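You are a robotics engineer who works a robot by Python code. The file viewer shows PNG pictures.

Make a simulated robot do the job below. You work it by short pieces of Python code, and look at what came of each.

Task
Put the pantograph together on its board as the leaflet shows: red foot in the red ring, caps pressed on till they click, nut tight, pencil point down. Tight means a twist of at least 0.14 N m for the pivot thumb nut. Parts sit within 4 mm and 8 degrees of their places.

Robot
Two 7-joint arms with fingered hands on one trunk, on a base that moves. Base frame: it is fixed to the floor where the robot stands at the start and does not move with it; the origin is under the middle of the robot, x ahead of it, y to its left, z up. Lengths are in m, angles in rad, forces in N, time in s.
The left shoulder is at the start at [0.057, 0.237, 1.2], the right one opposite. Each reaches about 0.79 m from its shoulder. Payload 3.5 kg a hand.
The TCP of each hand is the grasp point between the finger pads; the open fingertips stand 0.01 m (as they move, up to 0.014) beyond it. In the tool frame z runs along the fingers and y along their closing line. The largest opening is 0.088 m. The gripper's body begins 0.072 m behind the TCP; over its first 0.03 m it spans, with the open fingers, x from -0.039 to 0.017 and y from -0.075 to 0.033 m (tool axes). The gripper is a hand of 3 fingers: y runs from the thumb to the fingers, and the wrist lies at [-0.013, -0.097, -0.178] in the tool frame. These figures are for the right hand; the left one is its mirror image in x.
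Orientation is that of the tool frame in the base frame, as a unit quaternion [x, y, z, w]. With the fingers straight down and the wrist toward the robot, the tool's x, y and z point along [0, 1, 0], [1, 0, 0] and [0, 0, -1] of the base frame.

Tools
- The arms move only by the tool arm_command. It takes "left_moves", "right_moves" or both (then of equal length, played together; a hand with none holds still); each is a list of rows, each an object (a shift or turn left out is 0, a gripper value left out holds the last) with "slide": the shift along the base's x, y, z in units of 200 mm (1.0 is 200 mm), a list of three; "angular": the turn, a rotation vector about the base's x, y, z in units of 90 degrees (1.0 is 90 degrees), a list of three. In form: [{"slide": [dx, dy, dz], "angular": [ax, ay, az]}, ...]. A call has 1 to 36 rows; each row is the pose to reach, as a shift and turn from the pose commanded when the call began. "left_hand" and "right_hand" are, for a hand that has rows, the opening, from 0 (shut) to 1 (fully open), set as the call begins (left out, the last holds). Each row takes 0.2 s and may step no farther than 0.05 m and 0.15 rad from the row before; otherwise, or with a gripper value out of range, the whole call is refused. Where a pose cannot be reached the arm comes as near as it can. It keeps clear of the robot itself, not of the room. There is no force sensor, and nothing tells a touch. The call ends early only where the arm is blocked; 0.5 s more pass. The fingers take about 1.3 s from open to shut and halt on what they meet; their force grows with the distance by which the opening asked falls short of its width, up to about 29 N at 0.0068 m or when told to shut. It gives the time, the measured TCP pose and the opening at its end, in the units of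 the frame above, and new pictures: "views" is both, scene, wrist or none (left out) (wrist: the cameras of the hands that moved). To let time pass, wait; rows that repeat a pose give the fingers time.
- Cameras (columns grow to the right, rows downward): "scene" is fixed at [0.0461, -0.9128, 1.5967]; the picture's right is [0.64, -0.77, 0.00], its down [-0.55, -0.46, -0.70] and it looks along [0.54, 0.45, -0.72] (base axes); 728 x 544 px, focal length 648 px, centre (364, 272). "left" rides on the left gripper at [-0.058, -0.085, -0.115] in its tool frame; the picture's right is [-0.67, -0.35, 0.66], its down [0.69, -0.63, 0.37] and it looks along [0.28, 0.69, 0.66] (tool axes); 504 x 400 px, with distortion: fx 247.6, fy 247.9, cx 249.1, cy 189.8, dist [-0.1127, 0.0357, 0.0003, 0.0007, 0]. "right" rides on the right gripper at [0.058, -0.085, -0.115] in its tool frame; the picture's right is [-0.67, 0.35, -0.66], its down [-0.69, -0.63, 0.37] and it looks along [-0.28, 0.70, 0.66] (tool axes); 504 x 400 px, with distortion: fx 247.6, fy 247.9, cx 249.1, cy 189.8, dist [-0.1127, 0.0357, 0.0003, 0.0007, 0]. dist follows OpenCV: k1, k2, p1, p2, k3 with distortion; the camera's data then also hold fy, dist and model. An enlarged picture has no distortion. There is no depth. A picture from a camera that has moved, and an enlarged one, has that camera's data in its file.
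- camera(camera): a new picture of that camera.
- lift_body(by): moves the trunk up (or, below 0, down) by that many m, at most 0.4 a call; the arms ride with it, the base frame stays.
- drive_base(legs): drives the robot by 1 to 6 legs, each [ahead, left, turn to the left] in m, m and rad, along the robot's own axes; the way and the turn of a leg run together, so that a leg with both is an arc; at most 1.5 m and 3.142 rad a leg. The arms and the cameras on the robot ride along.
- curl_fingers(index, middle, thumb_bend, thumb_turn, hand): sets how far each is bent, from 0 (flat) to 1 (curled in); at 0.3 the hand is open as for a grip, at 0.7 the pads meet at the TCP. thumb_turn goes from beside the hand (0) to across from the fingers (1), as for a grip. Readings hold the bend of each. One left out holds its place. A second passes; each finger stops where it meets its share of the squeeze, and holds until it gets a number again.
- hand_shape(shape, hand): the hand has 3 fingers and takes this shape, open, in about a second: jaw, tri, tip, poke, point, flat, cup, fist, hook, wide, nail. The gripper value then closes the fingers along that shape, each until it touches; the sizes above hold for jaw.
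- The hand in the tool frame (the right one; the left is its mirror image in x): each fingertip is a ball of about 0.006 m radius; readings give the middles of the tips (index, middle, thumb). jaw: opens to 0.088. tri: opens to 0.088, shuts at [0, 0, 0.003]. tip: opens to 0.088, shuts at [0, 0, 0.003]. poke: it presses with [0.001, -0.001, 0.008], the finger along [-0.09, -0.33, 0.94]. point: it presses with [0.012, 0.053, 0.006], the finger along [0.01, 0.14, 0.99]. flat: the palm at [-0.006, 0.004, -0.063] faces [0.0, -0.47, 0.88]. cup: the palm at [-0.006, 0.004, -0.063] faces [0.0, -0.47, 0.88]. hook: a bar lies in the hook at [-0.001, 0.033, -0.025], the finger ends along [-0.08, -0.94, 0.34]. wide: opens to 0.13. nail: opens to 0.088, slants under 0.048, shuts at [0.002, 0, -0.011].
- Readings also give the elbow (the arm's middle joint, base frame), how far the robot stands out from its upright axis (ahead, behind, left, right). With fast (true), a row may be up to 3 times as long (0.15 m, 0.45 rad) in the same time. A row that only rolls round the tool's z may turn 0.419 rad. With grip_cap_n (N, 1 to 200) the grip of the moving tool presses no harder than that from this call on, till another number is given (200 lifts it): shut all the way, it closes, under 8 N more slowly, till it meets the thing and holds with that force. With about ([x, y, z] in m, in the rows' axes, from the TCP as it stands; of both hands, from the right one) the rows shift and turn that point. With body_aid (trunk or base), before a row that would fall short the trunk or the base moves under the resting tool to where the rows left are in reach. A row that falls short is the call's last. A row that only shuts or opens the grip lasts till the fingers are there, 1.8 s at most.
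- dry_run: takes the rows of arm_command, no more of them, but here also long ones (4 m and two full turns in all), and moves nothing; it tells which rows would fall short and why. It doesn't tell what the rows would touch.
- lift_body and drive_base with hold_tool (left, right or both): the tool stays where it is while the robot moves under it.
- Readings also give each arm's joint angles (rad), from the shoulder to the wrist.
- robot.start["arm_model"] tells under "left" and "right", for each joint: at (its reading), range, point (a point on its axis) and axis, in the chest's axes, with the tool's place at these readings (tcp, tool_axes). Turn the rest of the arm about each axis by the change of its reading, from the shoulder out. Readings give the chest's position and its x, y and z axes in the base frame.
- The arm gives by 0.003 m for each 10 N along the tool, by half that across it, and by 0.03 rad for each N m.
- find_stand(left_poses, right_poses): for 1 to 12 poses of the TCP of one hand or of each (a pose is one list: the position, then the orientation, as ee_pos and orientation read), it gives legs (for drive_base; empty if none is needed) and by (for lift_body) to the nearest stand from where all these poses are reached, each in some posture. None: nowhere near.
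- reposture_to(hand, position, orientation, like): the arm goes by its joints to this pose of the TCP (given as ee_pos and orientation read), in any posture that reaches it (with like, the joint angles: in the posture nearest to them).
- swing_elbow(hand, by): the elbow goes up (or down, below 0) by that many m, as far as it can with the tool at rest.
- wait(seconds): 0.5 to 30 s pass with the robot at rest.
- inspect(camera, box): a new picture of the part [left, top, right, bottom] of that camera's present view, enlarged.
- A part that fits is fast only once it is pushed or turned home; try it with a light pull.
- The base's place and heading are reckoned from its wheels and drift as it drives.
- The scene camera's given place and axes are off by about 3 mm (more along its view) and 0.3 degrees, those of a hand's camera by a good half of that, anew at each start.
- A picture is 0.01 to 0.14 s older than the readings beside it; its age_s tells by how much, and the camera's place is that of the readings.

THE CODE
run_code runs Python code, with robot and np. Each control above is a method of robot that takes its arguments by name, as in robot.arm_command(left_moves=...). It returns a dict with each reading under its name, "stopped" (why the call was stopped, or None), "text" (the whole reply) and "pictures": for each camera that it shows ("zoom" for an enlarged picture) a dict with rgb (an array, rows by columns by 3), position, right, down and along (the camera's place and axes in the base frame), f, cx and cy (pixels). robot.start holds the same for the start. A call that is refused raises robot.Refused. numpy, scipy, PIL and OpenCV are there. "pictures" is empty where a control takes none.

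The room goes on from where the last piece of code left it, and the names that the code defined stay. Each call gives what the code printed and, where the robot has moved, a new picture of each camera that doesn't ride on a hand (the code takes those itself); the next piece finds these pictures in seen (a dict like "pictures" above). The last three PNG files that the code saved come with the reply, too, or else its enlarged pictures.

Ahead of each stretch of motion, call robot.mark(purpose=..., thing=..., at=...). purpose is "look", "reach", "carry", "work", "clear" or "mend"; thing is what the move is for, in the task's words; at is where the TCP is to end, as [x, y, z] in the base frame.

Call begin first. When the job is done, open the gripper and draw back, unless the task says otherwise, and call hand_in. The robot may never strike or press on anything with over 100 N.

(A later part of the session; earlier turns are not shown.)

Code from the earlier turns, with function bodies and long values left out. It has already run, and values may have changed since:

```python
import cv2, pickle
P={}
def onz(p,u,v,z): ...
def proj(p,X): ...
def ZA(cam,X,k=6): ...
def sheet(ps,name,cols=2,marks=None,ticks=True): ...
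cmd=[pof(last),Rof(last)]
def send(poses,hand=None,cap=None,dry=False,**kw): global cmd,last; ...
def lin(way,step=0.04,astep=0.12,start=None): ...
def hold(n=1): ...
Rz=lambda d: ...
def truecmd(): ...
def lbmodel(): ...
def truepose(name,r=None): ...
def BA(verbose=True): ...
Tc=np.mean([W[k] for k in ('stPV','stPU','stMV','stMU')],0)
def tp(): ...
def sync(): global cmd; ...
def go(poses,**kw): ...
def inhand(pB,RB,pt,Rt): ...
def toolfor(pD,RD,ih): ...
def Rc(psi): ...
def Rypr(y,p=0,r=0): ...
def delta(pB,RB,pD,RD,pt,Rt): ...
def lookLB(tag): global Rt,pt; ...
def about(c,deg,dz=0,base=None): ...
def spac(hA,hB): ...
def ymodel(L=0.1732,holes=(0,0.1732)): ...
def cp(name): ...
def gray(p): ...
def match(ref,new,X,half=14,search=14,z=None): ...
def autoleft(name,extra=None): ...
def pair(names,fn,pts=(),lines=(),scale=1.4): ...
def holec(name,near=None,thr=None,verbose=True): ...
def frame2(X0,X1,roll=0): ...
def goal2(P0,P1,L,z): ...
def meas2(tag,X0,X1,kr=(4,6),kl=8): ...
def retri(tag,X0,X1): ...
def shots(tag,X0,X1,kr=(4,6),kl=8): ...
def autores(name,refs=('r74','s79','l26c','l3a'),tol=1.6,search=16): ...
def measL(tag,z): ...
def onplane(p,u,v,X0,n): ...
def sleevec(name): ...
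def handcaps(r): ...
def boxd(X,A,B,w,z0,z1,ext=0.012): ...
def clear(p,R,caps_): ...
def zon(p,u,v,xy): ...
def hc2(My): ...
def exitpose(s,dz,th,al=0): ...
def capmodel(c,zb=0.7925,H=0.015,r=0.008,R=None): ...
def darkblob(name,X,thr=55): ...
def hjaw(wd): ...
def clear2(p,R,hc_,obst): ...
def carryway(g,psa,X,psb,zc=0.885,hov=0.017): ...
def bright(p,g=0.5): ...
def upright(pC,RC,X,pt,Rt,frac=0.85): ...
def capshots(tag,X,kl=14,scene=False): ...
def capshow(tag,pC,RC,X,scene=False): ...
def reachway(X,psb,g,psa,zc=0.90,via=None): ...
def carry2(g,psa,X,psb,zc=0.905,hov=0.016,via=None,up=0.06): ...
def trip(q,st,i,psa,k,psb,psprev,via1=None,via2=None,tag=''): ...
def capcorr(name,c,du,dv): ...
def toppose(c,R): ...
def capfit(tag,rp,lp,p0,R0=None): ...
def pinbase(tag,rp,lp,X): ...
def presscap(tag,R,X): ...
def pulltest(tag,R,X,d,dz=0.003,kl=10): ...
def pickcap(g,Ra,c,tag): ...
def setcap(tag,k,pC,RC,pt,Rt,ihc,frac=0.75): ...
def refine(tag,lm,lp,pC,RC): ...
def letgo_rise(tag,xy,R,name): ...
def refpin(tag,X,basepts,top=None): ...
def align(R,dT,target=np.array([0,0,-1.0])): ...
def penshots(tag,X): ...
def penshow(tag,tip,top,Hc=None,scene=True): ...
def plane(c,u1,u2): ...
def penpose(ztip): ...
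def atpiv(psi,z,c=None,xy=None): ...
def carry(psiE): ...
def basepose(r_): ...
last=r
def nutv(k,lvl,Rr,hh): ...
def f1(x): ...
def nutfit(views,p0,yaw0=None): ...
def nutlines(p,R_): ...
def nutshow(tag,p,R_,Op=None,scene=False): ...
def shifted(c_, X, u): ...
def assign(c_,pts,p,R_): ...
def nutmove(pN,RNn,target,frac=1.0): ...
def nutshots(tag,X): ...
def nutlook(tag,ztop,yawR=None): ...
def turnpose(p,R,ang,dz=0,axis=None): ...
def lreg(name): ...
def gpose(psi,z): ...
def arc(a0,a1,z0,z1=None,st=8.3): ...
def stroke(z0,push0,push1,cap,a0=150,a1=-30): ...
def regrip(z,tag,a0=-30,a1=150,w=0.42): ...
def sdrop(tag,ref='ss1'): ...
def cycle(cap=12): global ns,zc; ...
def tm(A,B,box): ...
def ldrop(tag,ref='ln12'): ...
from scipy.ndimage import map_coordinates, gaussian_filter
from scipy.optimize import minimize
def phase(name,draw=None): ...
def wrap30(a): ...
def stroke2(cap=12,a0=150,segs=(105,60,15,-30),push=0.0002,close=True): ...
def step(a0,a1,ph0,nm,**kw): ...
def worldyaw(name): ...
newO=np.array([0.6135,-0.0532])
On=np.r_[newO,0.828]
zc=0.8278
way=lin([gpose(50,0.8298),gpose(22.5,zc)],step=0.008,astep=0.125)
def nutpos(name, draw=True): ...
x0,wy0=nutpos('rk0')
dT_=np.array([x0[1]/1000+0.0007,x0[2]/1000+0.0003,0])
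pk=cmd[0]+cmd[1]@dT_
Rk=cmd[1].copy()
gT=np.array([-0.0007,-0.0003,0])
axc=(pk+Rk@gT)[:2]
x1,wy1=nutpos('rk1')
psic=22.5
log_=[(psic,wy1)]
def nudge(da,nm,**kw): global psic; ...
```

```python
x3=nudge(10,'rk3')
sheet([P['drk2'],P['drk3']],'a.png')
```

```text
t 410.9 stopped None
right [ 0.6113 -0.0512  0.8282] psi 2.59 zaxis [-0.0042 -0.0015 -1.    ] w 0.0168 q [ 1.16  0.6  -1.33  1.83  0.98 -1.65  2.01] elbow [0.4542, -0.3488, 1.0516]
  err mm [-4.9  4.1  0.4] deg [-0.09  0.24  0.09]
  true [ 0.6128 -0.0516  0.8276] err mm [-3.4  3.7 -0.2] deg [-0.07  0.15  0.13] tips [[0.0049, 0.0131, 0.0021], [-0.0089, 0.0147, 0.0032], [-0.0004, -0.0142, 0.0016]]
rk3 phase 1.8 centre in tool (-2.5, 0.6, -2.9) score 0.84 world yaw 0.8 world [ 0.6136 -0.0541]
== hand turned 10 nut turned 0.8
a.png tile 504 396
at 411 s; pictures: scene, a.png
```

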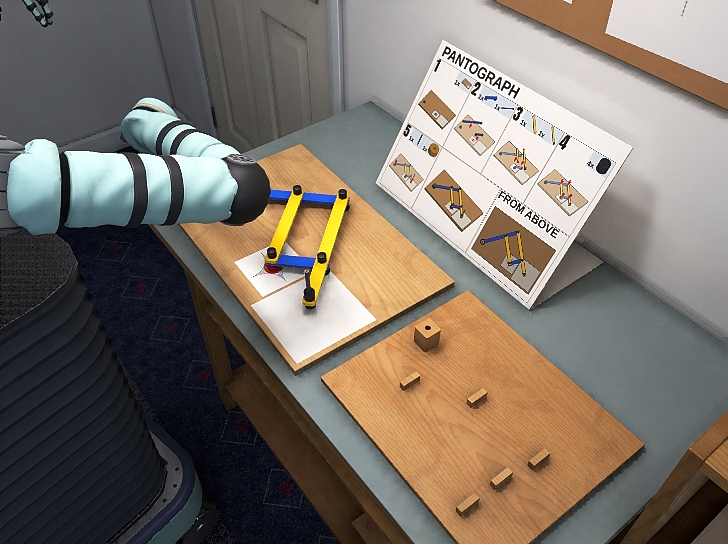

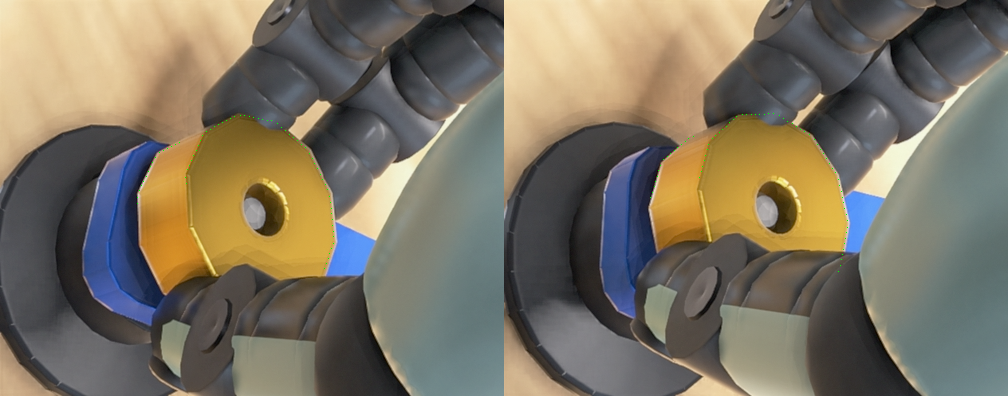

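```python
dT_=np.array([-0.0015,0.0,0]); pk=cmd[0]+cmd[1]@dT_; Rk=cmd[1].copy()
axc=(pk+Rk@gT)[:2]
r=go([(pk,Rk)],hand=0.11,cap=200)
P['rk4']=ZA('right',On,5.0); x4,wy4=nutpos('rk4'); log_.append((psic,wy4))
sheet([P['drk3'],P['drk4']],'a.png')
```

```text
t 411.4 stopped None
right [ 0.6119 -0.0518  0.8281] psi 2.76 zaxis [-0.0043  0.0013 -1.    ] w 0.0164 q [ 1.16  0.61 -1.33  1.83  0.98 -1.65  2.01] elbow [0.4538, -0.3482, 1.0526]
  err mm [-4.4  5.   0.3] deg [0.08 0.24 0.25]
  true [ 0.6118 -0.0523  0.8284] err mm [-4.5  4.6  0.6] deg [0.05 0.03 0.19] tips [[0.0062, 0.0122, 0.0018], [-0.0089, 0.0147, 0.0032], [0.0008, -0.0139, 0.0018]]
rk4 phase 2.6 centre in tool (-2.1, 1.1, -2.1) score 0.83 world yaw 0.1 world [ 0.613  -0.0543]
a.png tile 504 396
at 411 s; pictures: scene, a.png
```

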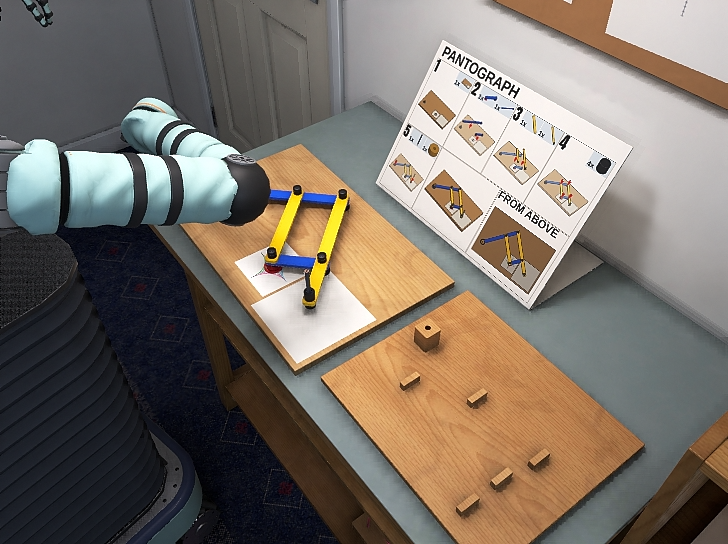

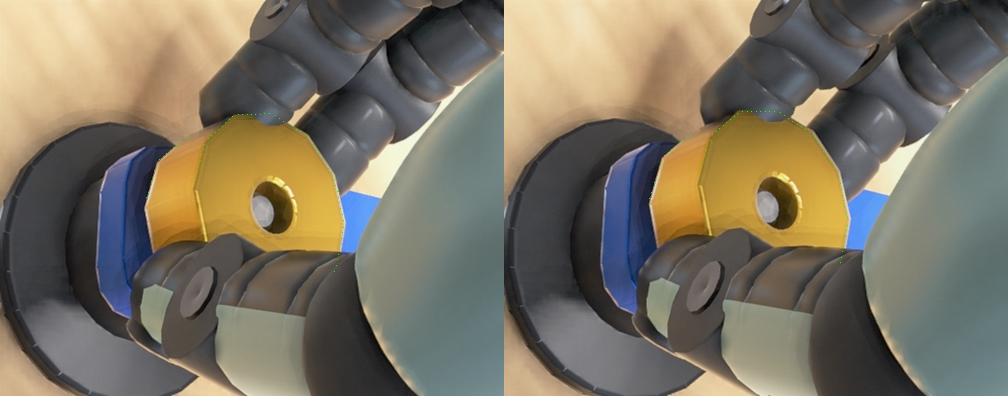

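```python
r=go(hold(1),hand=0.34,cap=200)
P['rk5']=ZA('right',On,5.0); x5,wy5=nutpos('rk5')
gT=np.array([0.0006,-0.0002,0])
axc=(cmd[0]+cmd[1]@np.array([x5[1]/1000,x5[2]/1000,0]))[:2]; print(axc)
psic=-7.0
r=go(arc(2.5,psic,zc,st=5))
P['rk6']=ZA('right',On,5.0); x6,wy6=nutpos('rk6')
sheet([P['drk5'],P['drk6']],'a.png')
```

```text
t 412.6 stopped None
right [ 0.6135 -0.0552  0.8271] psi 2.27 zaxis [-0.0028 -0.0001 -1.    ] w 0.0308 q [ 1.16  0.61 -1.33  1.83  0.98 -1.66  2.01] elbow [0.4565, -0.3487, 1.0537]
  err mm [-2.8  1.6 -0.7] deg [-0.    0.16 -0.23]
  true [ 0.6138 -0.0545  0.8284] err mm [-2.6  2.3  0.6] deg [-0.26 -0.01 -0.21] tips [[0.0049, 0.0214, 0.0032], [-0.0086, 0.0208, 0.0026], [0.0002, -0.0221, 0.0027]]
rk5 phase 1.5 centre in tool (1.3, -0.3, -2.1) score 0.98 world yaw 0.8 world [ 0.6134 -0.0532]
[ 0.6159 -0.0555]
t 413.4 stopped None
right [ 0.6125 -0.0544  0.8282] psi -7.46 zaxis [-0.0071 -0.001  -1.    ] w 0.0311 q [ 1.17  0.56 -1.32  1.8   1.06 -1.83  2.22] elbow [0.4622, -0.3355, 1.0504]
  err mm [-3.5  1.8  0.4] deg [-0.06  0.41 -0.46]
  true [ 0.6134 -0.0536  0.8284] err mm [-2.6  2.6  0.6] deg [-0.11  0.25 -0.42] tips [[0.0049, 0.0214, 0.0032], [-0.0086, 0.0208, 0.0026], [0.0005, -0.0217, 0.0023]]
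rk6 phase 20.6 centre in tool (0.4, 0.0, -2.1) score 0.98 world yaw 1.9 world [ 0.6135 -0.0532]
a.png tile 504 396
at 413 s; pictures: scene, a.png
```

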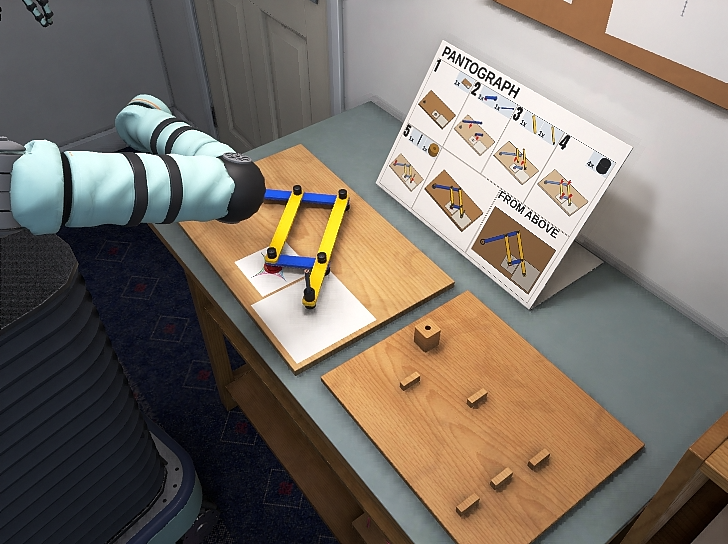

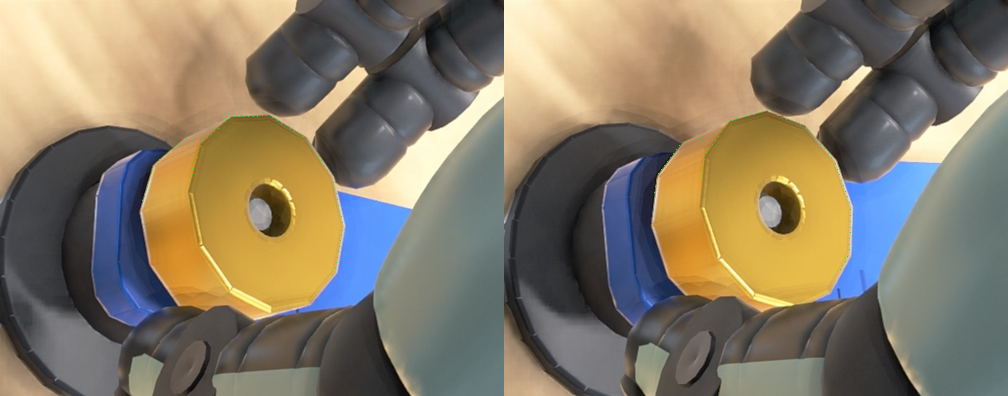

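```python
r=go(hold(1),hand=0.11,cap=200)
P['rk7']=ZA('right',On,5.0); x7,wy7=nutpos('rk7'); log_.append((psic,wy7))
tips=np.array(last['right_fingertips'])
if abs(x7[1])<2.0 and last['right_grip_width']>0.015:
    x8=nudge(12,'rk8')
    sheet([P['drk7'],P['drk8']],'a.png')
else:
    sheet([P['drk6'],P['drk7']],'a.png'); print('not turned')
```

```text
t 414.5 stopped None
right [ 0.6115 -0.0544  0.8281] psi -7.22 zaxis [-0.0043 -0.0011 -1.    ] w 0.0176 q [ 1.17  0.56 -1.32  1.8   1.06 -1.82  2.22] elbow [0.4601, -0.3338, 1.0485]
  err mm [-4.5  1.8  0.3] deg [-0.07  0.25 -0.22]
  true [ 0.6113 -0.0539  0.8276] err mm [-4.7  2.2 -0.2] deg [-0.17  0.31 -0.15] tips [[0.0013, 0.0149, 0.0026], [-0.0085, 0.0125, 0.0021], [0.0001, -0.0141, 0.0019]]
rk7 phase 21.8 centre in tool (0.4, 0.4, -2.9) score 0.86 world yaw 1.0 world [ 0.6118 -0.0536]
t 415.6 stopped None
right [ 0.6136 -0.0523  0.8267] psi -18.80 zaxis [-0.0033 -0.0023 -1.    ] w 0.0158 q [ 1.16  0.49 -1.3   1.75  1.16 -2.03  2.47] elbow [0.46, -0.3153, 1.0388]
  err mm [-2.3  3.9 -1.1] deg [-0.13  0.19  0.2 ]
  true [ 0.6121 -0.0538  0.828 ] err mm [-3.8  2.3  0.2] deg [-0.07  0.15  0.24] tips [[0.0018, 0.0138, 0.0035], [-0.009, 0.0141, 0.0026], [-0.0037, -0.0135, 0.0025]]
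rk8 phase 11.0 centre in tool (-0.4, 0.3, -2.5) score 0.85 world yaw 0.2 world [ 0.6123 -0.0543]
== hand turned 12 nut turned 0.8
a.png tile 504 396
at 416 s; pictures: scene, a.png
```

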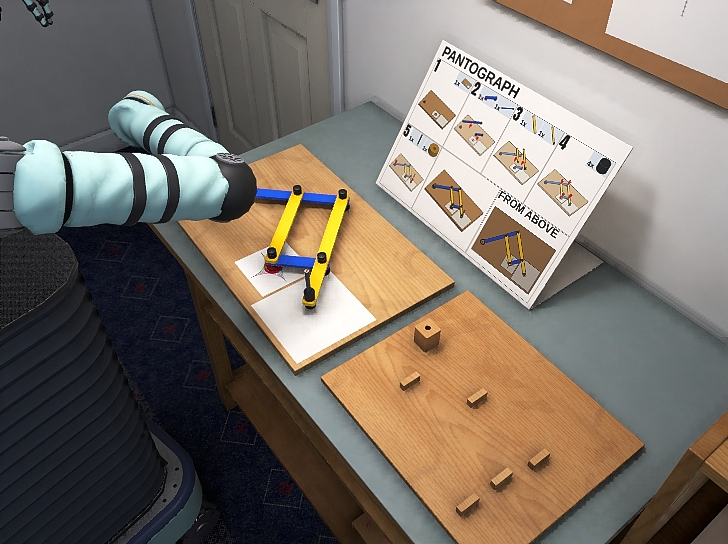

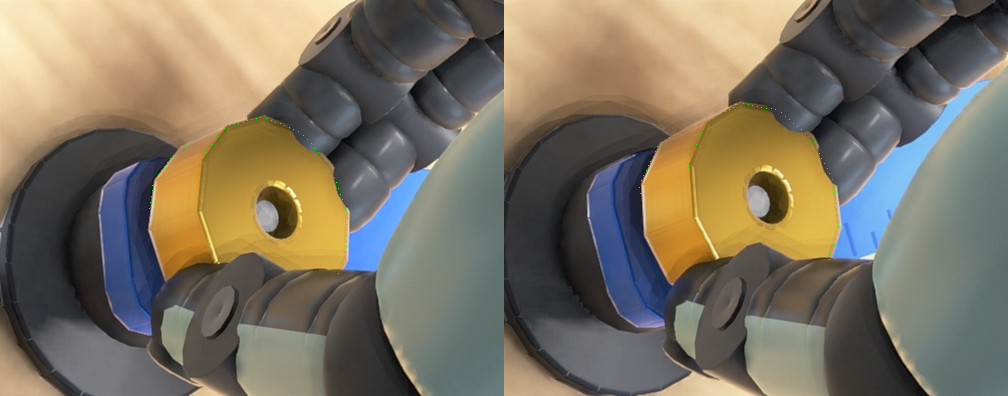

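```python
def boardoff(tag):
    P[tag]=ZA('scene',np.r_[Tc[:2],0.805],10)
    A=cv2.cvtColor(P['sT']['rgb'],cv2.COLOR_RGB2GRAY).astype(np.float32); B=cv2.cvtColor(P[tag]['rgb'],cv2.COLOR_RGB2GRAY).astype(np.float32)
    a0=[];a1=[]
    for u,v in ((147,416),(499,455),(242,167)):
        sh,mx=tm(A,B,(u-22,v-22,u+22,v+22)); a0.append(onz(cp('sT'),u,v,0.7956)); a1.append(onz(cp('sT'),u+sh[0],v+sh[1],0.7956))
    a0,a1=np.array(a0),np.array(a1); d0=a0-a0.mean(0); d1=a1-a1.mean(0)
    th=np.arctan2((d0[:,0]*d1[:,1]-d0[:,1]*d1[:,0]).sum(),(d0[:,:2]*d1[:,:2]).sum())
    O0=np.array([0.6062,-0.0451,0.7956]); dp=Rz(np.degrees(th))@(O0-a0.mean(0))+a1.mean(0)-O0
    print('star off mm',((a1.mean(0)-a0.mean(0))*1000)[:2].round(1),'turn %.2f'%np.degrees(th),'pivot off mm',(dp*1000)[:2].round(1)); return dp
r=go(hold(1),hand=0.235,cap=200)
P['rk9']=ZA('right',On,5.0); x9,wy9=nutpos('rk9')
dp=boardoff('sTd')
sheet([P['drk8'],P['drk9']],'a.png')
```

```text
t 416.7 stopped None
right [ 0.6132 -0.0538  0.8289] psi -18.80 zaxis [-0.0005 -0.0028 -1.    ] w 0.0234 q [ 1.16  0.49 -1.29  1.75  1.16 -2.04  2.47] elbow [0.4596, -0.3174, 1.0402]
  err mm [-2.7  2.4  1.1] deg [-0.16  0.03  0.2 ]
  true [ 0.6154 -0.0536  0.8304] err mm [-0.5  2.6  2.6] deg [-0.16  0.08  0.19] tips [[0.002, 0.0169, 0.003], [-0.009, 0.0152, 0.003], [-0.0042, -0.0158, 0.0011]]
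rk9 phase 9.0 centre in tool (0.3, 0.8, -0.1) score 0.97 world yaw 2.2 world [ 0.6163 -0.0536]
star off mm [ 4.6 -6.8] turn -0.79 pivot off mm [ 7.8 -7.8]
a.png tile 504 396
at 417 s; pictures: scene, a.png
```

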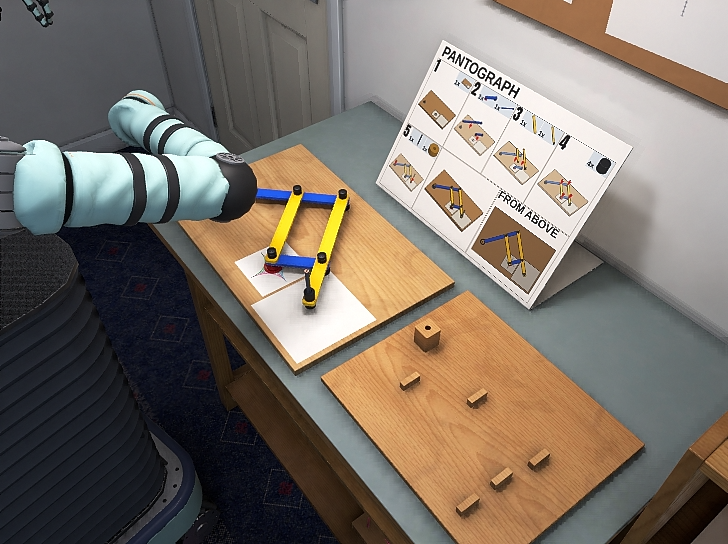

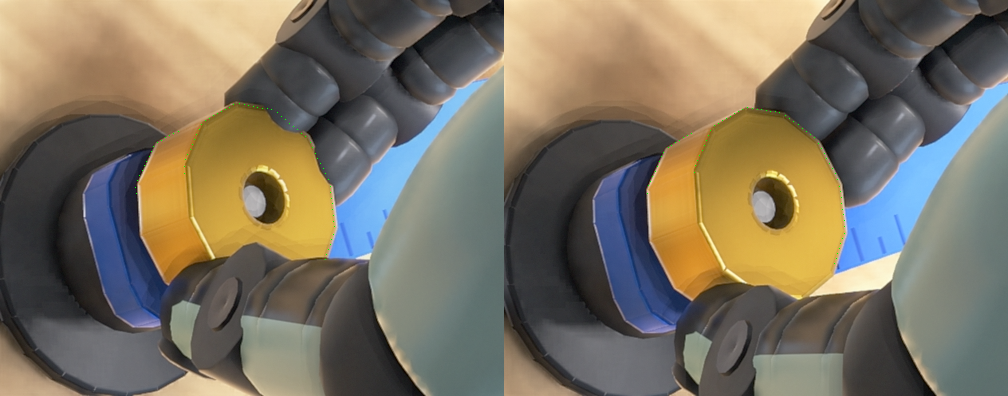

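```python
robot.mark(purpose='work',thing='pivot thumb nut',at=[float(On[0]),float(On[1]),0.828])
r=go(hold(1),hand=0.10,cap=200)
P['rk10']=ZA('right',On,5.0); x10,wy10=nutpos('rk10'); log_.append((psic,wy10))
x11=nudge(6,'rk11')
sheet([P['drk10'],P['drk11']],'a.png')
```

```text
t 417.4 stopped None
right [ 0.6107 -0.0539  0.8289] psi -18.80 zaxis [-0.0033 -0.0023 -1.    ] w 0.0184 q [ 1.16  0.49 -1.29  1.75  1.16 -2.03  2.47] elbow [0.4596, -0.3174, 1.0402]
  err mm [-5.2  2.3  1.1] deg [-0.13  0.19  0.2 ]
  true [ 0.6117 -0.0536  0.8283] err mm [-4.2  2.6  0.5] deg [-0.13  0.16  0.31] tips [[0.0016, 0.0151, 0.0016], [-0.0098, 0.0126, 0.0018], [-0.0034, -0.0135, 0.0017]]
rk10 phase 11.3 centre in tool (0.6, 0.7, -2.2) score 0.78 world yaw 0.0 world [ 0.6125 -0.0533]
t 418.2 stopped None
right [ 0.6127 -0.0544  0.8297] psi -25.01 zaxis [-0.004  -0.0049 -1.    ] w 0.0163 q [ 1.16  0.45 -1.28  1.71  1.23 -2.14  2.6 ] elbow [0.4629, -0.3038, 1.0345]
  err mm [-3.1  1.8  1.9] deg [-0.28  0.23 -0.  ]
  true [ 0.6118 -0.0528  0.8301] err mm [-4.1  3.4  2.3] deg [-0.25  0.25  0.04] tips [[0.0033, 0.0136, 0.0022], [-0.0098, 0.0123, 0.003], [-0.0041, -0.0148, 0.0007]]
rk11 phase 3.3 centre in tool (-0.2, 1.3, -0.4) score 0.79 world yaw 1.7 world [ 0.6128 -0.0535]
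== hand turned 6 nut turned -1.7
a.png tile 504 396
at 418 s; pictures: scene, a.png
```

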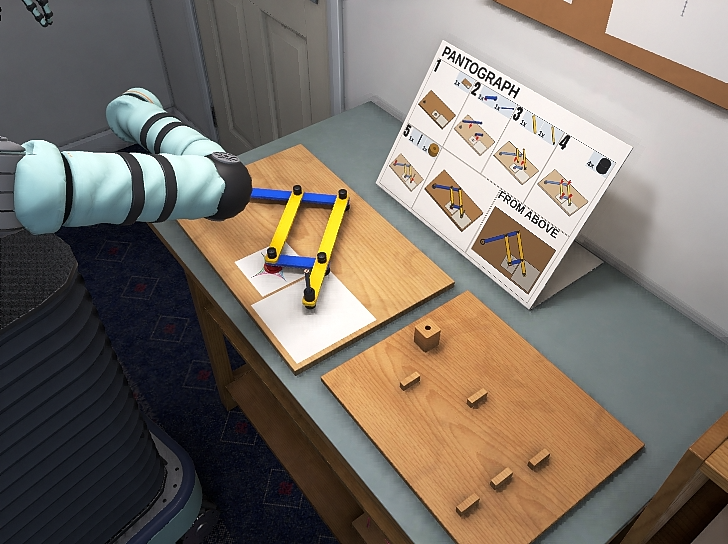

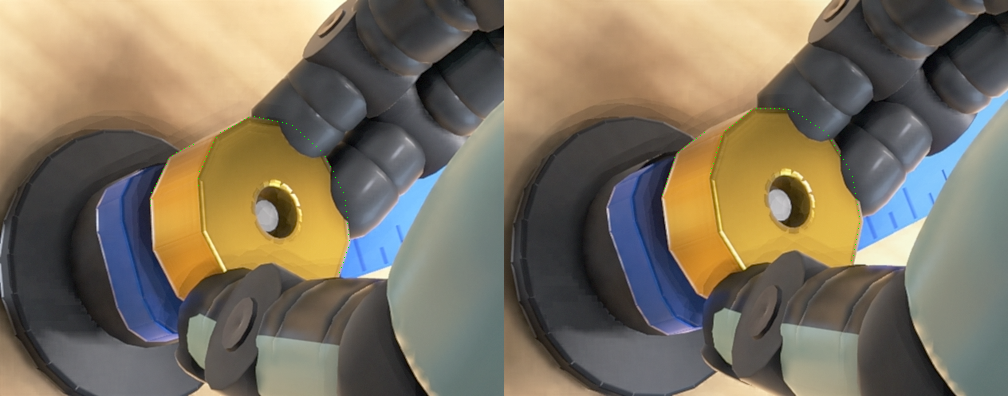

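```python
zc=0.827
x12=nudge(7,'rk12')
sheet([P['drk11'],P['drk12']],'a.png')
dp=boardoff('sTe')
```

```text
t 418.8 stopped None
right [ 0.613  -0.0539  0.8294] psi -31.85 zaxis [-0.006  -0.0056 -1.    ] w 0.0168 q [ 1.16  0.41 -1.26  1.66  1.31 -2.25  2.75] elbow [0.4584, -0.2904, 1.0312]
  err mm [-2.8  2.3  2.4] deg [-0.32  0.35  0.15]
  true [ 0.6123 -0.0531  0.8295] err mm [-3.5  3.1  2.5] deg [-0.39  0.22  0.23] tips [[0.0033, 0.0136, 0.0022], [-0.009, 0.0136, 0.0018], [-0.0061, -0.0137, 0.0012]]
rk12 phase 0.2 centre in tool (-0.8, 0.4, -1.0) score 0.80 world yaw 28.1 world [ 0.6122 -0.0539]
== hand turned 7 nut turned 3.7
a.png tile 504 396
star off mm [ 4.6 -6.8] turn -0.79 pivot off mm [ 7.8 -7.8]
at 419 s; pictures: scene, a.png
```

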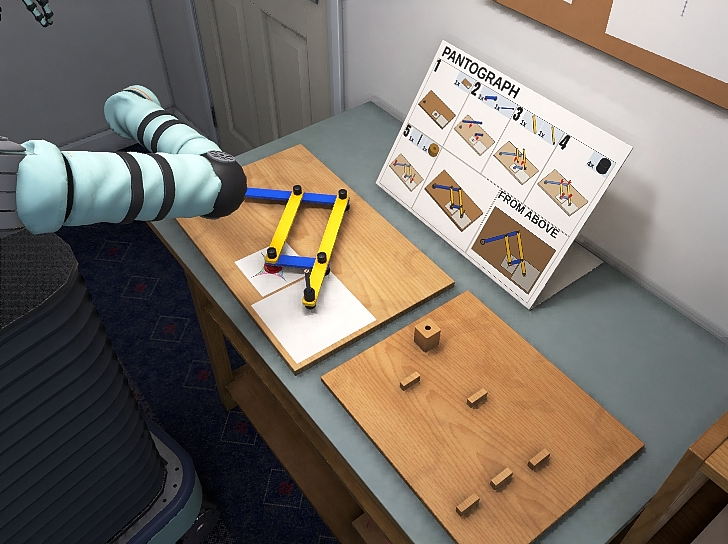

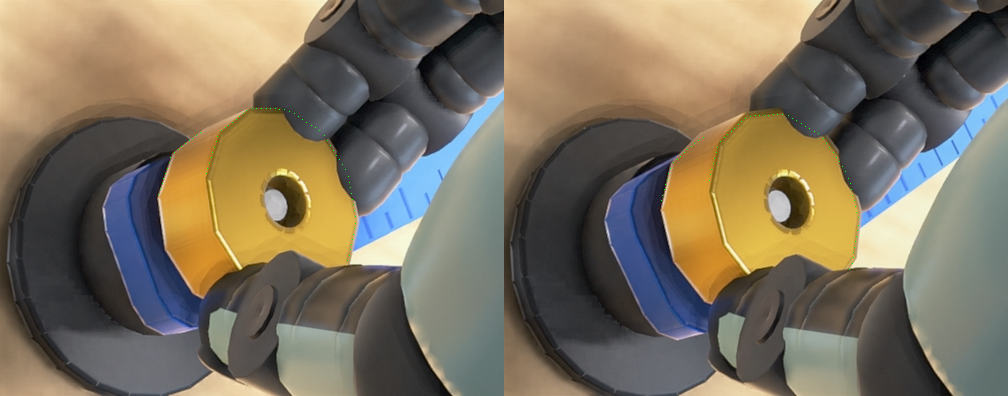

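```python
pA,RA=cmd[0].copy(),cmd[1].copy()
rows=[]
for f in (0.5,1.0):
    p_,R_=turnpose(pA,RA,-4*f); rows.append((p_+R_@np.array([-0.0018*f,0,0]),R_))
send(rows,dry=True)
r=go(rows); psic-=4
P['rk13']=ZA('right',On,5.0); x13,wy13=nutpos('rk13'); print(last['right_bend'])
sheet([P['drk12'],P['drk13']],'a.png')
dp=boardoff('sTf')
```

```text
2 every row is in reach
right fingertips at the last pose, as now bent (base frame): [[0.624, -0.062, 0.826], [0.617, -0.071, 0.826], [0.597, -0.053, 0.827]]
t 419.5 stopped None
right [ 0.6124 -0.0544  0.8297] psi -36.00 zaxis [-0.0035 -0.0063 -1.    ] w 0.0168 q [ 1.16  0.39 -1.26  1.64  1.36 -2.33  2.85] elbow [0.4601, -0.288, 1.0326]
  err mm [-2.3  3.2  2.7] deg [-0.36  0.2   0.  ]
  true [ 0.6122 -0.0536  0.8299] err mm [-2.4  4.   2.9] deg [-0.45  0.17  0.31] tips [[0.0045, 0.0147, 0.0017], [-0.009, 0.0136, 0.0018], [-0.0052, -0.0121, 0.0016]]
rk13 phase 29.5 centre in tool (-0.0, 0.7, -0.6) score 0.80 world yaw 24.8 world [ 0.6128 -0.0541]
[0.63, 0.64, 0.62, 1.0]
a.png tile 504 396
star off mm [ 4.6 -6.8] turn -0.79 pivot off mm [ 7.8 -7.8]
at 419 s; pictures: scene, a.png
```

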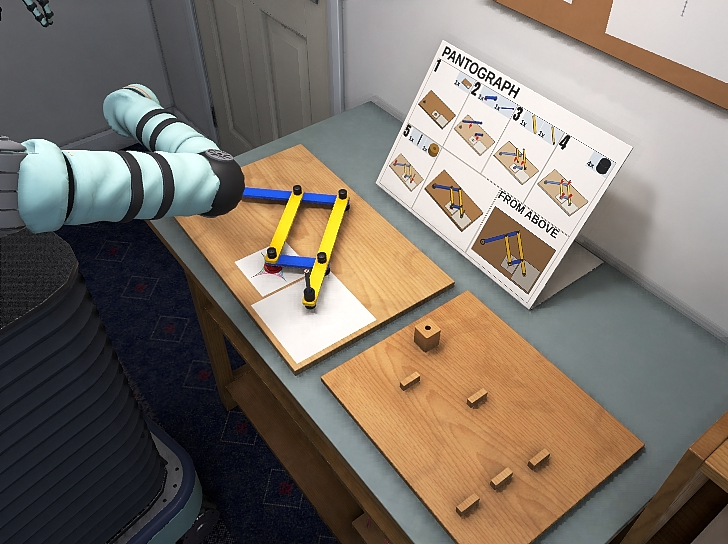

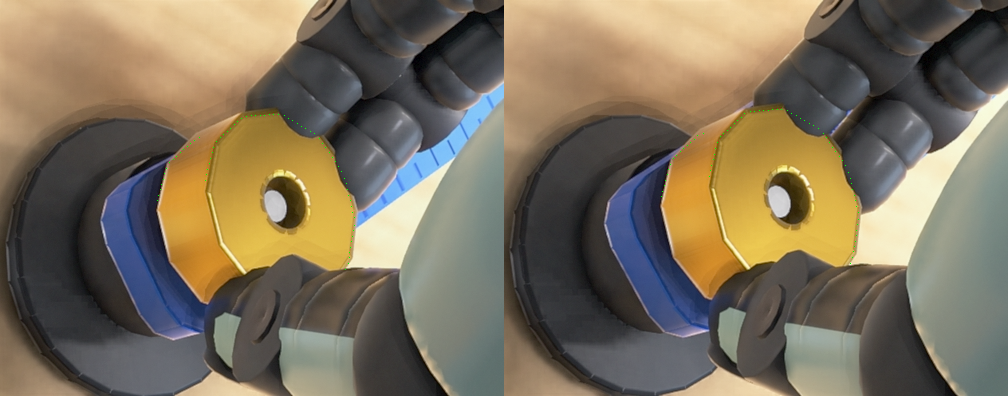

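```python
r=go(hold(1),hand=0.36,cap=200)
P['rk14']=ZA('right',On,5.0); x14,wy14=nutpos('rk14'); print(last['right_bend'])
axc=np.array([0.6161,-0.0557]); gT=np.array([-0.0005,0.0,0]); zc=0.8272
ps0=float(round((wy14+21)%30+30)); print('start at',ps0)
r=go([gpose(-30,0.8285)]+arc(-30,ps0,0.8285,zc)); psic=ps0
P['rk15']=ZA('right',On,5.0); x15,wy15=nutpos('rk15')
sheet([P['drk14'],P['drk15']],'a.png')
```

```text
t 421.0 stopped None
right [ 0.6098 -0.0548  0.8278] psi -36.26 zaxis [-0.0062 -0.0054 -1.    ] w 0.0328 q [ 1.16  0.39 -1.26  1.64  1.37 -2.33  2.86] elbow [0.46, -0.2868, 1.0299]
  err mm [-4.9  2.8  0.8] deg [-0.31  0.36 -0.25]
  true [ 0.6108 -0.0541  0.8285] err mm [-3.8  3.5  1.5] deg [-0.43  0.28 -0.09] tips [[0.0051, 0.0227, 0.0031], [-0.0076, 0.0202, 0.0031], [0.0009, -0.0226, 0.0036]]
rk14 phase 5.7 centre in tool (2.3, 1.1, -2.0) score 0.88 world yaw 18.2 world [ 0.6131 -0.0529]
[0.55, 0.57, 0.56, 1.0]
start at 39.0
t 423.5 stopped None
right [ 0.611  -0.0536  0.8286] psi 38.92 zaxis [ 0.0036 -0.0017 -1.    ] w 0.0322 q [ 1.22  0.77 -1.41  1.83  0.98 -1.    1.18] elbow [0.449, -0.3852, 1.0871]
  err mm [-4.8  1.7  1.4] deg [-0.1  -0.21 -0.08]
  true [ 0.6122 -0.0527  0.8281] err mm [-3.6  2.6  0.9] deg [-0.14 -0.18  0.1 ] tips [[0.0046, 0.022, 0.0032], [-0.0076, 0.0202, 0.0031], [0.0004, -0.0219, 0.0035]]
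rk15 phase 10.4 centre in tool (0.1, 0.0, -2.4) score 0.98 world yaw 28.7 world [ 0.6121 -0.0526]
a.png tile 504 396
at 423 s; pictures: scene, a.png
```

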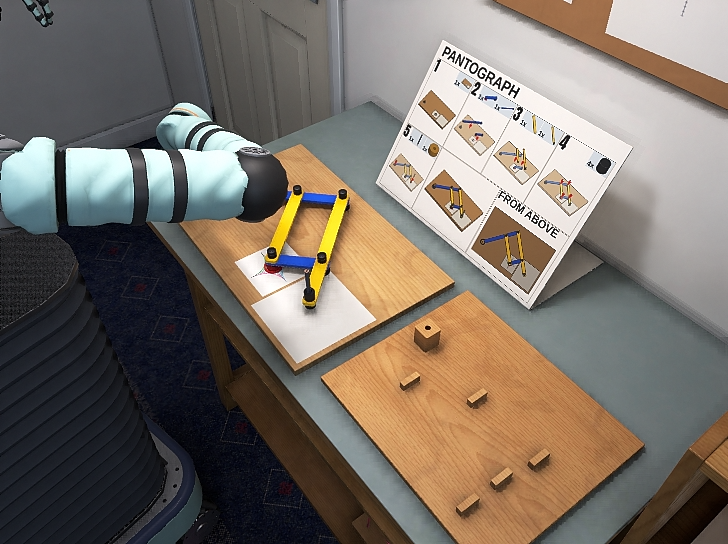

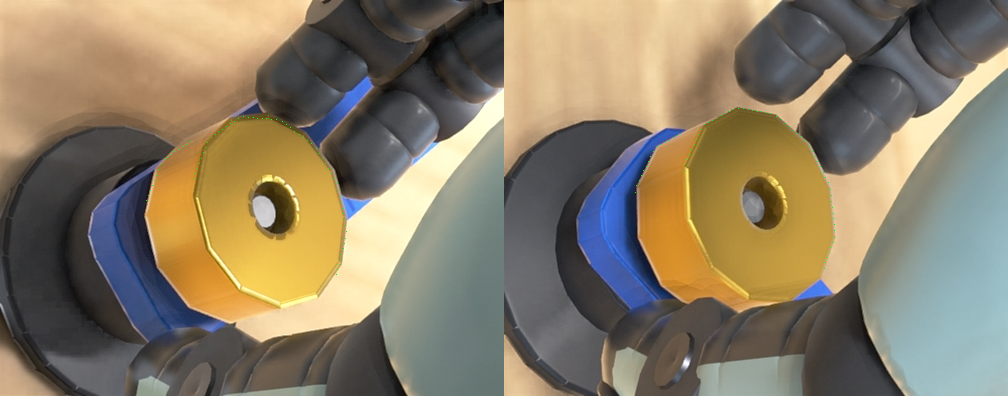

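```python
def nutpos2(name,loaded=False,verbose=True):
    c_=cp(name); pt,Rt=truepose(name)
    I=gaussian_filter(np.sqrt(P[name]['rgb'].astype(float)),(0.7,0.7,0)); gy,gx=np.gradient(I,axis=0),np.gradient(I,axis=1)
    J=np.stack([(gx*gx).sum(2),(gx*gy).sum(2),(gy*gy).sum(2)]); J=J/(J[0]+J[2]+0.05)
    k=np.repeat(np.arange(12),10); t=np.tile(np.linspace(0.06,0.94,10),12)
    def pts_(x):
        a0=np.radians(x[0]+30*k); a1=a0+np.radians(30); ang=(x[0]+30*k+30*t+180)%360-180; U=[];N_=[]
        mt=((ang>-40)&(ang<62))|(ang>145)|(ang<-165) if loaded else (ang>-65)|(ang<-135)
        mb=(ang>-35)&(ang<38) if loaded else (ang>-60)&(ang<38)
        for lvl,m in ((0,mt),(1,mb)):
            A=np.c_[x[1]+12.3*np.cos(a0),x[2]+12.3*np.sin(a0),np.full(120,x[3]+10.2*lvl)]/1000; B=np.c_[x[1]+12.3*np.cos(a1),x[2]+12.3*np.sin(a1),np.full(120,x[3]+10.2*lvl)]/1000
            ua,ub=proj(c_,A@Rt.T+pt),proj(c_,B@Rt.T+pt); d_=ub-ua; n=np.c_[d_[:,1],-d_[:,0]]; n/=np.linalg.norm(n,axis=1)[:,None]
            U.append((ua+t[:,None]*d_)[m]); N_.append(n[m])
        return np.vstack(U),np.vstack(N_)
    def sc(x):
        U,n=pts_(x); v=[map_coordinates(J[i],[U[:,1],U[:,0]],order=1) for i in range(3)]
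        return (v[0]*n[:,0]**2+2*v[1]*n[:,0]*n[:,1]+v[2]*n[:,1]**2).mean()
    import io,contextlib
    with contextlib.redirect_stdout(io.StringIO()): xi,_=nutpos(name)
    los=np.array([-58.,85,113])/113; best=None
    for ph in np.arange(0,30,3.75):
        f=lambda y:-sc([y[0],y[1]+los[0]*y[3],y[2]+los[1]*y[3],xi[3]+y[3]])
        y0=np.array([ph,xi[1],xi[2],0.]); res=minimize(f,y0,method='Nelder-Mead',options=dict(initial_simplex=y0+np.vstack([np.zeros(4),np.diag([2,.12,.12,1.])]),xatol=0.02,maxfev=300))
        if best is None or res.fun<best.fun: best=res
    y=best.x; x=np.array([y[0],y[1]+los[0]*y[3],y[2]+los[1]*y[3],xi[3]+y[3]])
    v=Rt@np.array([np.cos(np.radians(x[0])),np.sin(np.radians(x[0])),0]); wy=(np.degrees(np.arctan2(v[1],v[0]))+20)%30-20
    if verbose: print(name,'phase %.1f centre (%.1f, %.1f, %.1f) score %.2f world yaw %.1f'%(x[0]%30,x[1],x[2],x[3],-best.fun,wy))
    im=bright(P[name],0.7)['rgb'].copy()
    for u,v in pts_(x)[0]: cv2.circle(im,(int(round(u)),int(round(v))),0,(0,255,0),-1)
    P['d'+name]=dict(P[name],rgb=im); return x,wy
for nm,l_ in (('rh1',1),('rk0',0),('rk1',1),('rk2',1),('rk3',1),('rk4',1),('rk5',0),('rk6',0),('rk7',1),('rk8',1),('rk9',1),('rk10',1),('rk11',1),('rk12',1),('rk13',1),('rk14',0),('rk15',0)): nutpos2(nm,l_)
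sheet([P['d'+k] for k in ('rk12','rk13','rk14','rk15')],'a.png')
```

```text
rh1 phase 24.5 centre (-5.3, -0.3, -0.9) score 0.77 world yaw 0.8
rk0 phase 19.8 centre (-0.0, -1.9, -2.1) score 0.95 world yaw 2.5
rk1 phase 20.5 centre (-0.4, 1.4, -2.9) score 0.92 world yaw 2.0
rk2 phase 10.3 centre (-1.2, 1.1, -2.2) score 0.91 world yaw 2.4
rk3 phase 0.4 centre (-2.9, 1.4, -1.9) score 0.82 world yaw 2.3
rk4 phase 1.5 centre (-1.6, 0.3, -3.2) score 0.82 world yaw 1.2
rk5 phase 0.6 centre (1.7, -1.2, -3.2) score 0.97 world yaw 1.7
rk6 phase 21.5 centre (0.6, -0.4, -2.7) score 0.96 world yaw 1.0
rk7 phase 22.5 centre (0.8, -0.1, -3.9) score 0.91 world yaw 0.4
rk8 phase 10.3 centre (-0.3, 0.4, -2.8) score 0.92 world yaw 1.0
rk9 phase 10.0 centre (1.0, -0.6, -1.9) score 0.97 world yaw 1.2
rk10 phase 8.2 centre (0.5, 0.7, -2.1) score 0.93 world yaw 3.1
rk11 phase 2.8 centre (0.1, 0.7, -1.4) score 0.93 world yaw 2.3
rk12 phase 26.8 centre (-0.9, 0.7, -0.9) score 0.85 world yaw 1.4
rk13 phase 27.4 centre (0.0, 0.6, -1.0) score 0.85 world yaw -3.1
rk14 phase 26.0 centre (2.7, 1.0, -2.6) score 0.93 world yaw -2.1
rk15 phase 11.3 centre (-0.2, 0.6, -1.8) score 0.97 world yaw -2.2
a.png tile 504 396
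at 423 s; pictures: a.png
```

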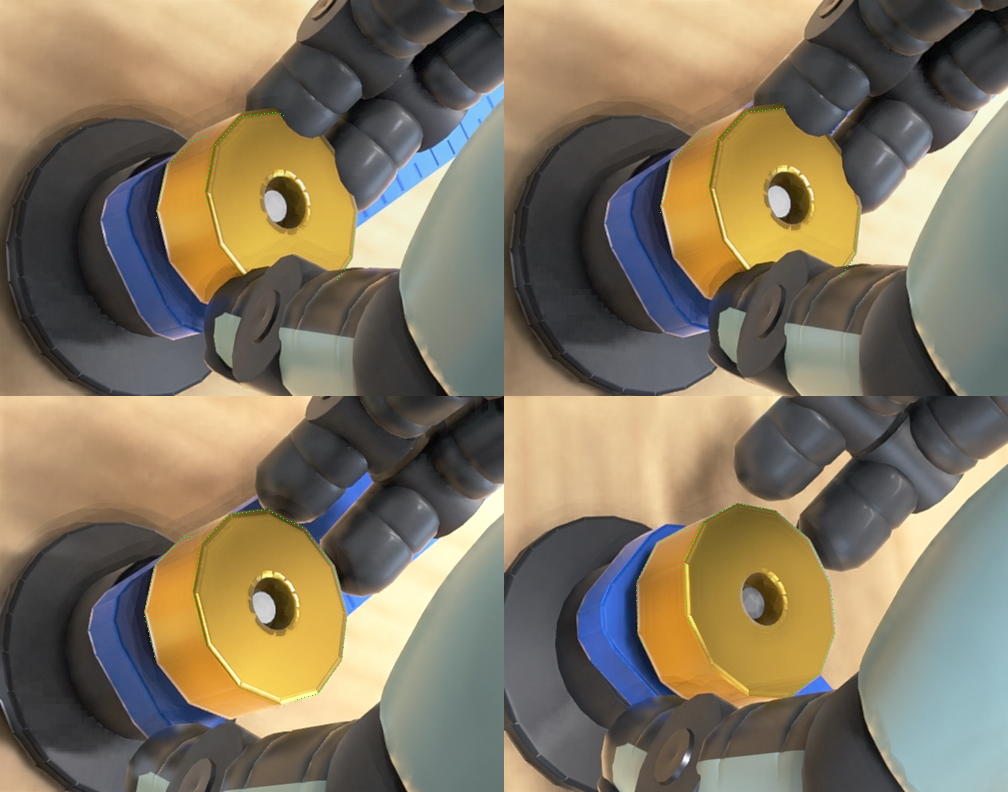

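```python
robot.mark(purpose='work',thing='pivot thumb nut',at=[float(On[0]),float(On[1]),0.828])
r=go(hold(1),hand=0.10,cap=200)
P['rq0']=ZA('right',On,5.0); xq,wq=nutpos2('rq0',1)
def wind(da,lean,nm):
    global psic
    pA,RA=cmd[0].copy(),cmd[1].copy(); n=max(1,int(np.ceil(da/5.1))); rows=[]
    for i in range(1,n+1):
        p_,R_=turnpose(pA,RA,-da*i/n); rows.append((p_+R_@np.array([-lean*i/n,0,0]),R_))
    go(rows); psic-=da
    P[nm]=ZA('right',On,5.0); return nutpos2(nm,1)
if abs(xq[1])<2.2:
    xq,wq=wind(20,0.001,'rq1')
    sheet([P['drq0'],P['drq1']],'a.png')
dp=boardoff('sTg')
```

```text
t 424.6 stopped None
right [ 0.6096 -0.054   0.828 ] psi 38.82 zaxis [ 0.  0. -1.] w 0.015 q [ 1.22  0.77 -1.41  1.83  0.98 -1.01  1.18] elbow [0.449, -0.3852, 1.0871]
  err mm [-6.2  1.3  0.8] deg [ 0.    0.   -0.18]
  true [ 0.6098 -0.053   0.8288] err mm [-6.   2.3  1.6] deg [ 0.   -0.   -0.02] tips [[0.0057, 0.0143, 0.0028], [-0.0087, 0.0152, 0.0036], [0.0001, -0.0136, 0.0015]]
rq0 phase 12.6 centre (-1.6, 2.5, -1.5) score 0.84 world yaw -3.6
t 425.9 stopped None
right [ 0.6107 -0.0504  0.8288] psi 19.38 zaxis [-0.0023 -0.0033 -1.    ] w 0.0132 q [ 1.17  0.69 -1.35  1.85  0.93 -1.36  1.65] elbow [0.4518, -0.3713, 1.0637]
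  err mm [-5.6  5.8  1.6] deg [-0.19  0.13  0.38]
  true [ 0.6103 -0.0505  0.8293] err mm [-6.   5.7  2.1] deg [-0.23  0.11  0.32] tips [[0.007, 0.0125, 0.0031], [-0.0099, 0.0146, 0.0028], [-0.0048, -0.0123, 0.0027]]
rq1 phase 22.4 centre (-2.8, 1.4, -3.0) score 0.78 world yaw -3.1
a.png tile 504 396
star off mm [ 4.8 -6.7] turn -0.82 pivot off mm [ 8.1 -7.8]
at 426 s; pictures: scene, a.png
```

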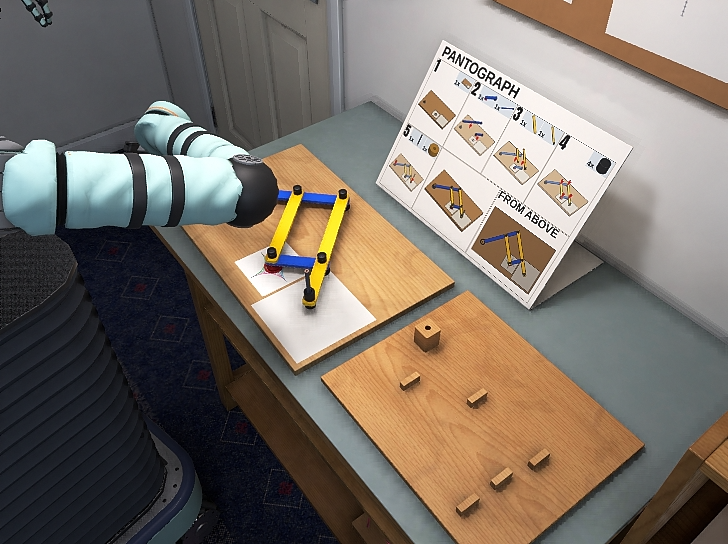

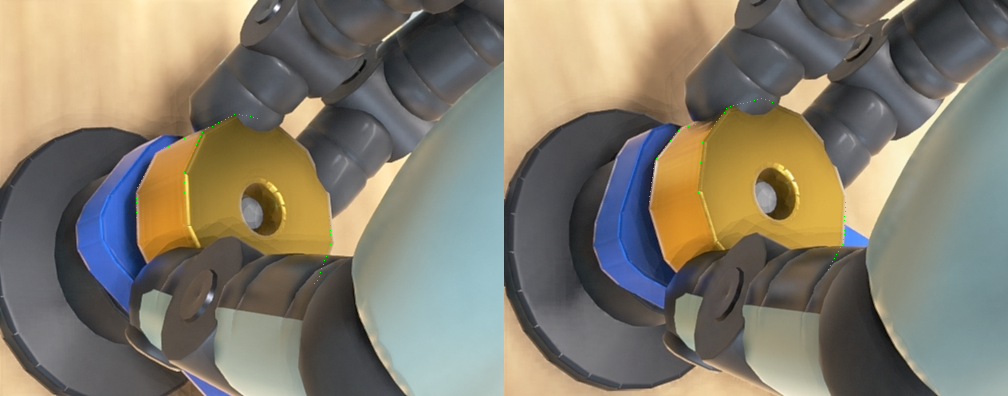

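```python
xq,wq=wind(8,0.0,'rq2')
sheet([P['drq1'],P['drq2']],'a.png')
dp=boardoff('sTh')
```

```text
t 426.8 stopped None
right [ 0.6111 -0.0506  0.8288] psi 11.61 zaxis [ 0.0015 -0.0013 -1.    ] w 0.0142 q [ 1.17  0.65 -1.35  1.85  0.94 -1.49  1.82] elbow [0.4497, -0.3604, 1.0592]
  err mm [-5.1  5.6  1.6] deg [-0.07 -0.09  0.61]
  true [ 0.6109 -0.0515  0.8276] err mm [-5.3  4.7  0.4] deg [ 0.   -0.02  0.66] tips [[0.008, 0.0109, 0.0017], [-0.0092, 0.0162, 0.0034], [-0.0048, -0.0123, 0.0027]]
rq2 phase 19.1 centre (-3.1, 2.3, -1.9) score 0.76 world yaw -7.5
a.png tile 504 396
star off mm [ 5.  -6.9] turn -0.88 pivot off mm [ 8.5 -8. ]
at 427 s; pictures: scene, a.png
```

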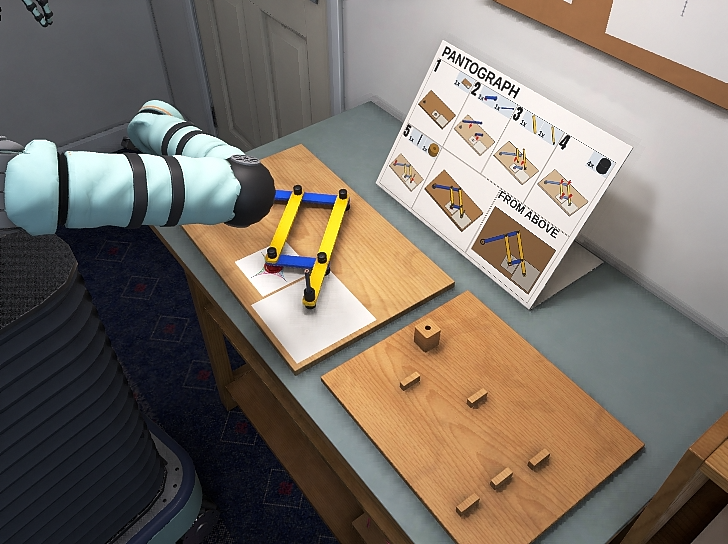

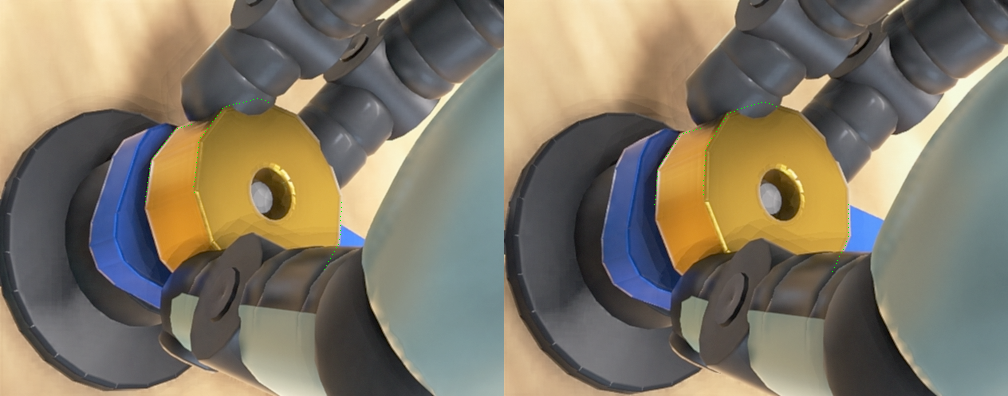

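```python
xq,wq=wind(8,0.0,'rq3')
sheet([P['drq2'],P['drq3']],'a.png')
dp=boardoff('sTi')
```

```text
t 427.6 stopped None
right [ 0.6156 -0.053   0.826 ] psi 3.24 zaxis [ 0.0015 -0.0014 -1.    ] w 0.0099 q [ 1.16  0.61 -1.32  1.83  0.97 -1.65  2.  ] elbow [0.4572, -0.3518, 1.0513]
  err mm [-0.5  3.2 -1.2] deg [-0.08 -0.08  0.24]
  true [ 0.615  -0.0526  0.8289] err mm [-1.2  3.6  1.7] deg [-0.19 -0.19  0.09] tips [[0.0061, 0.0052, 0.0016], [-0.0097, 0.0089, 0.0012], [0.0138, 0.0084, -0.0066]]
rq3 phase 7.9 centre (-4.3, -6.9, -3.3) score 0.65 world yaw -4.8
a.png tile 504 396
star off mm [  2.4 -12.1] turn -0.36 pivot off mm [  3.9 -12.5]
at 428 s; pictures: scene, a.png
```

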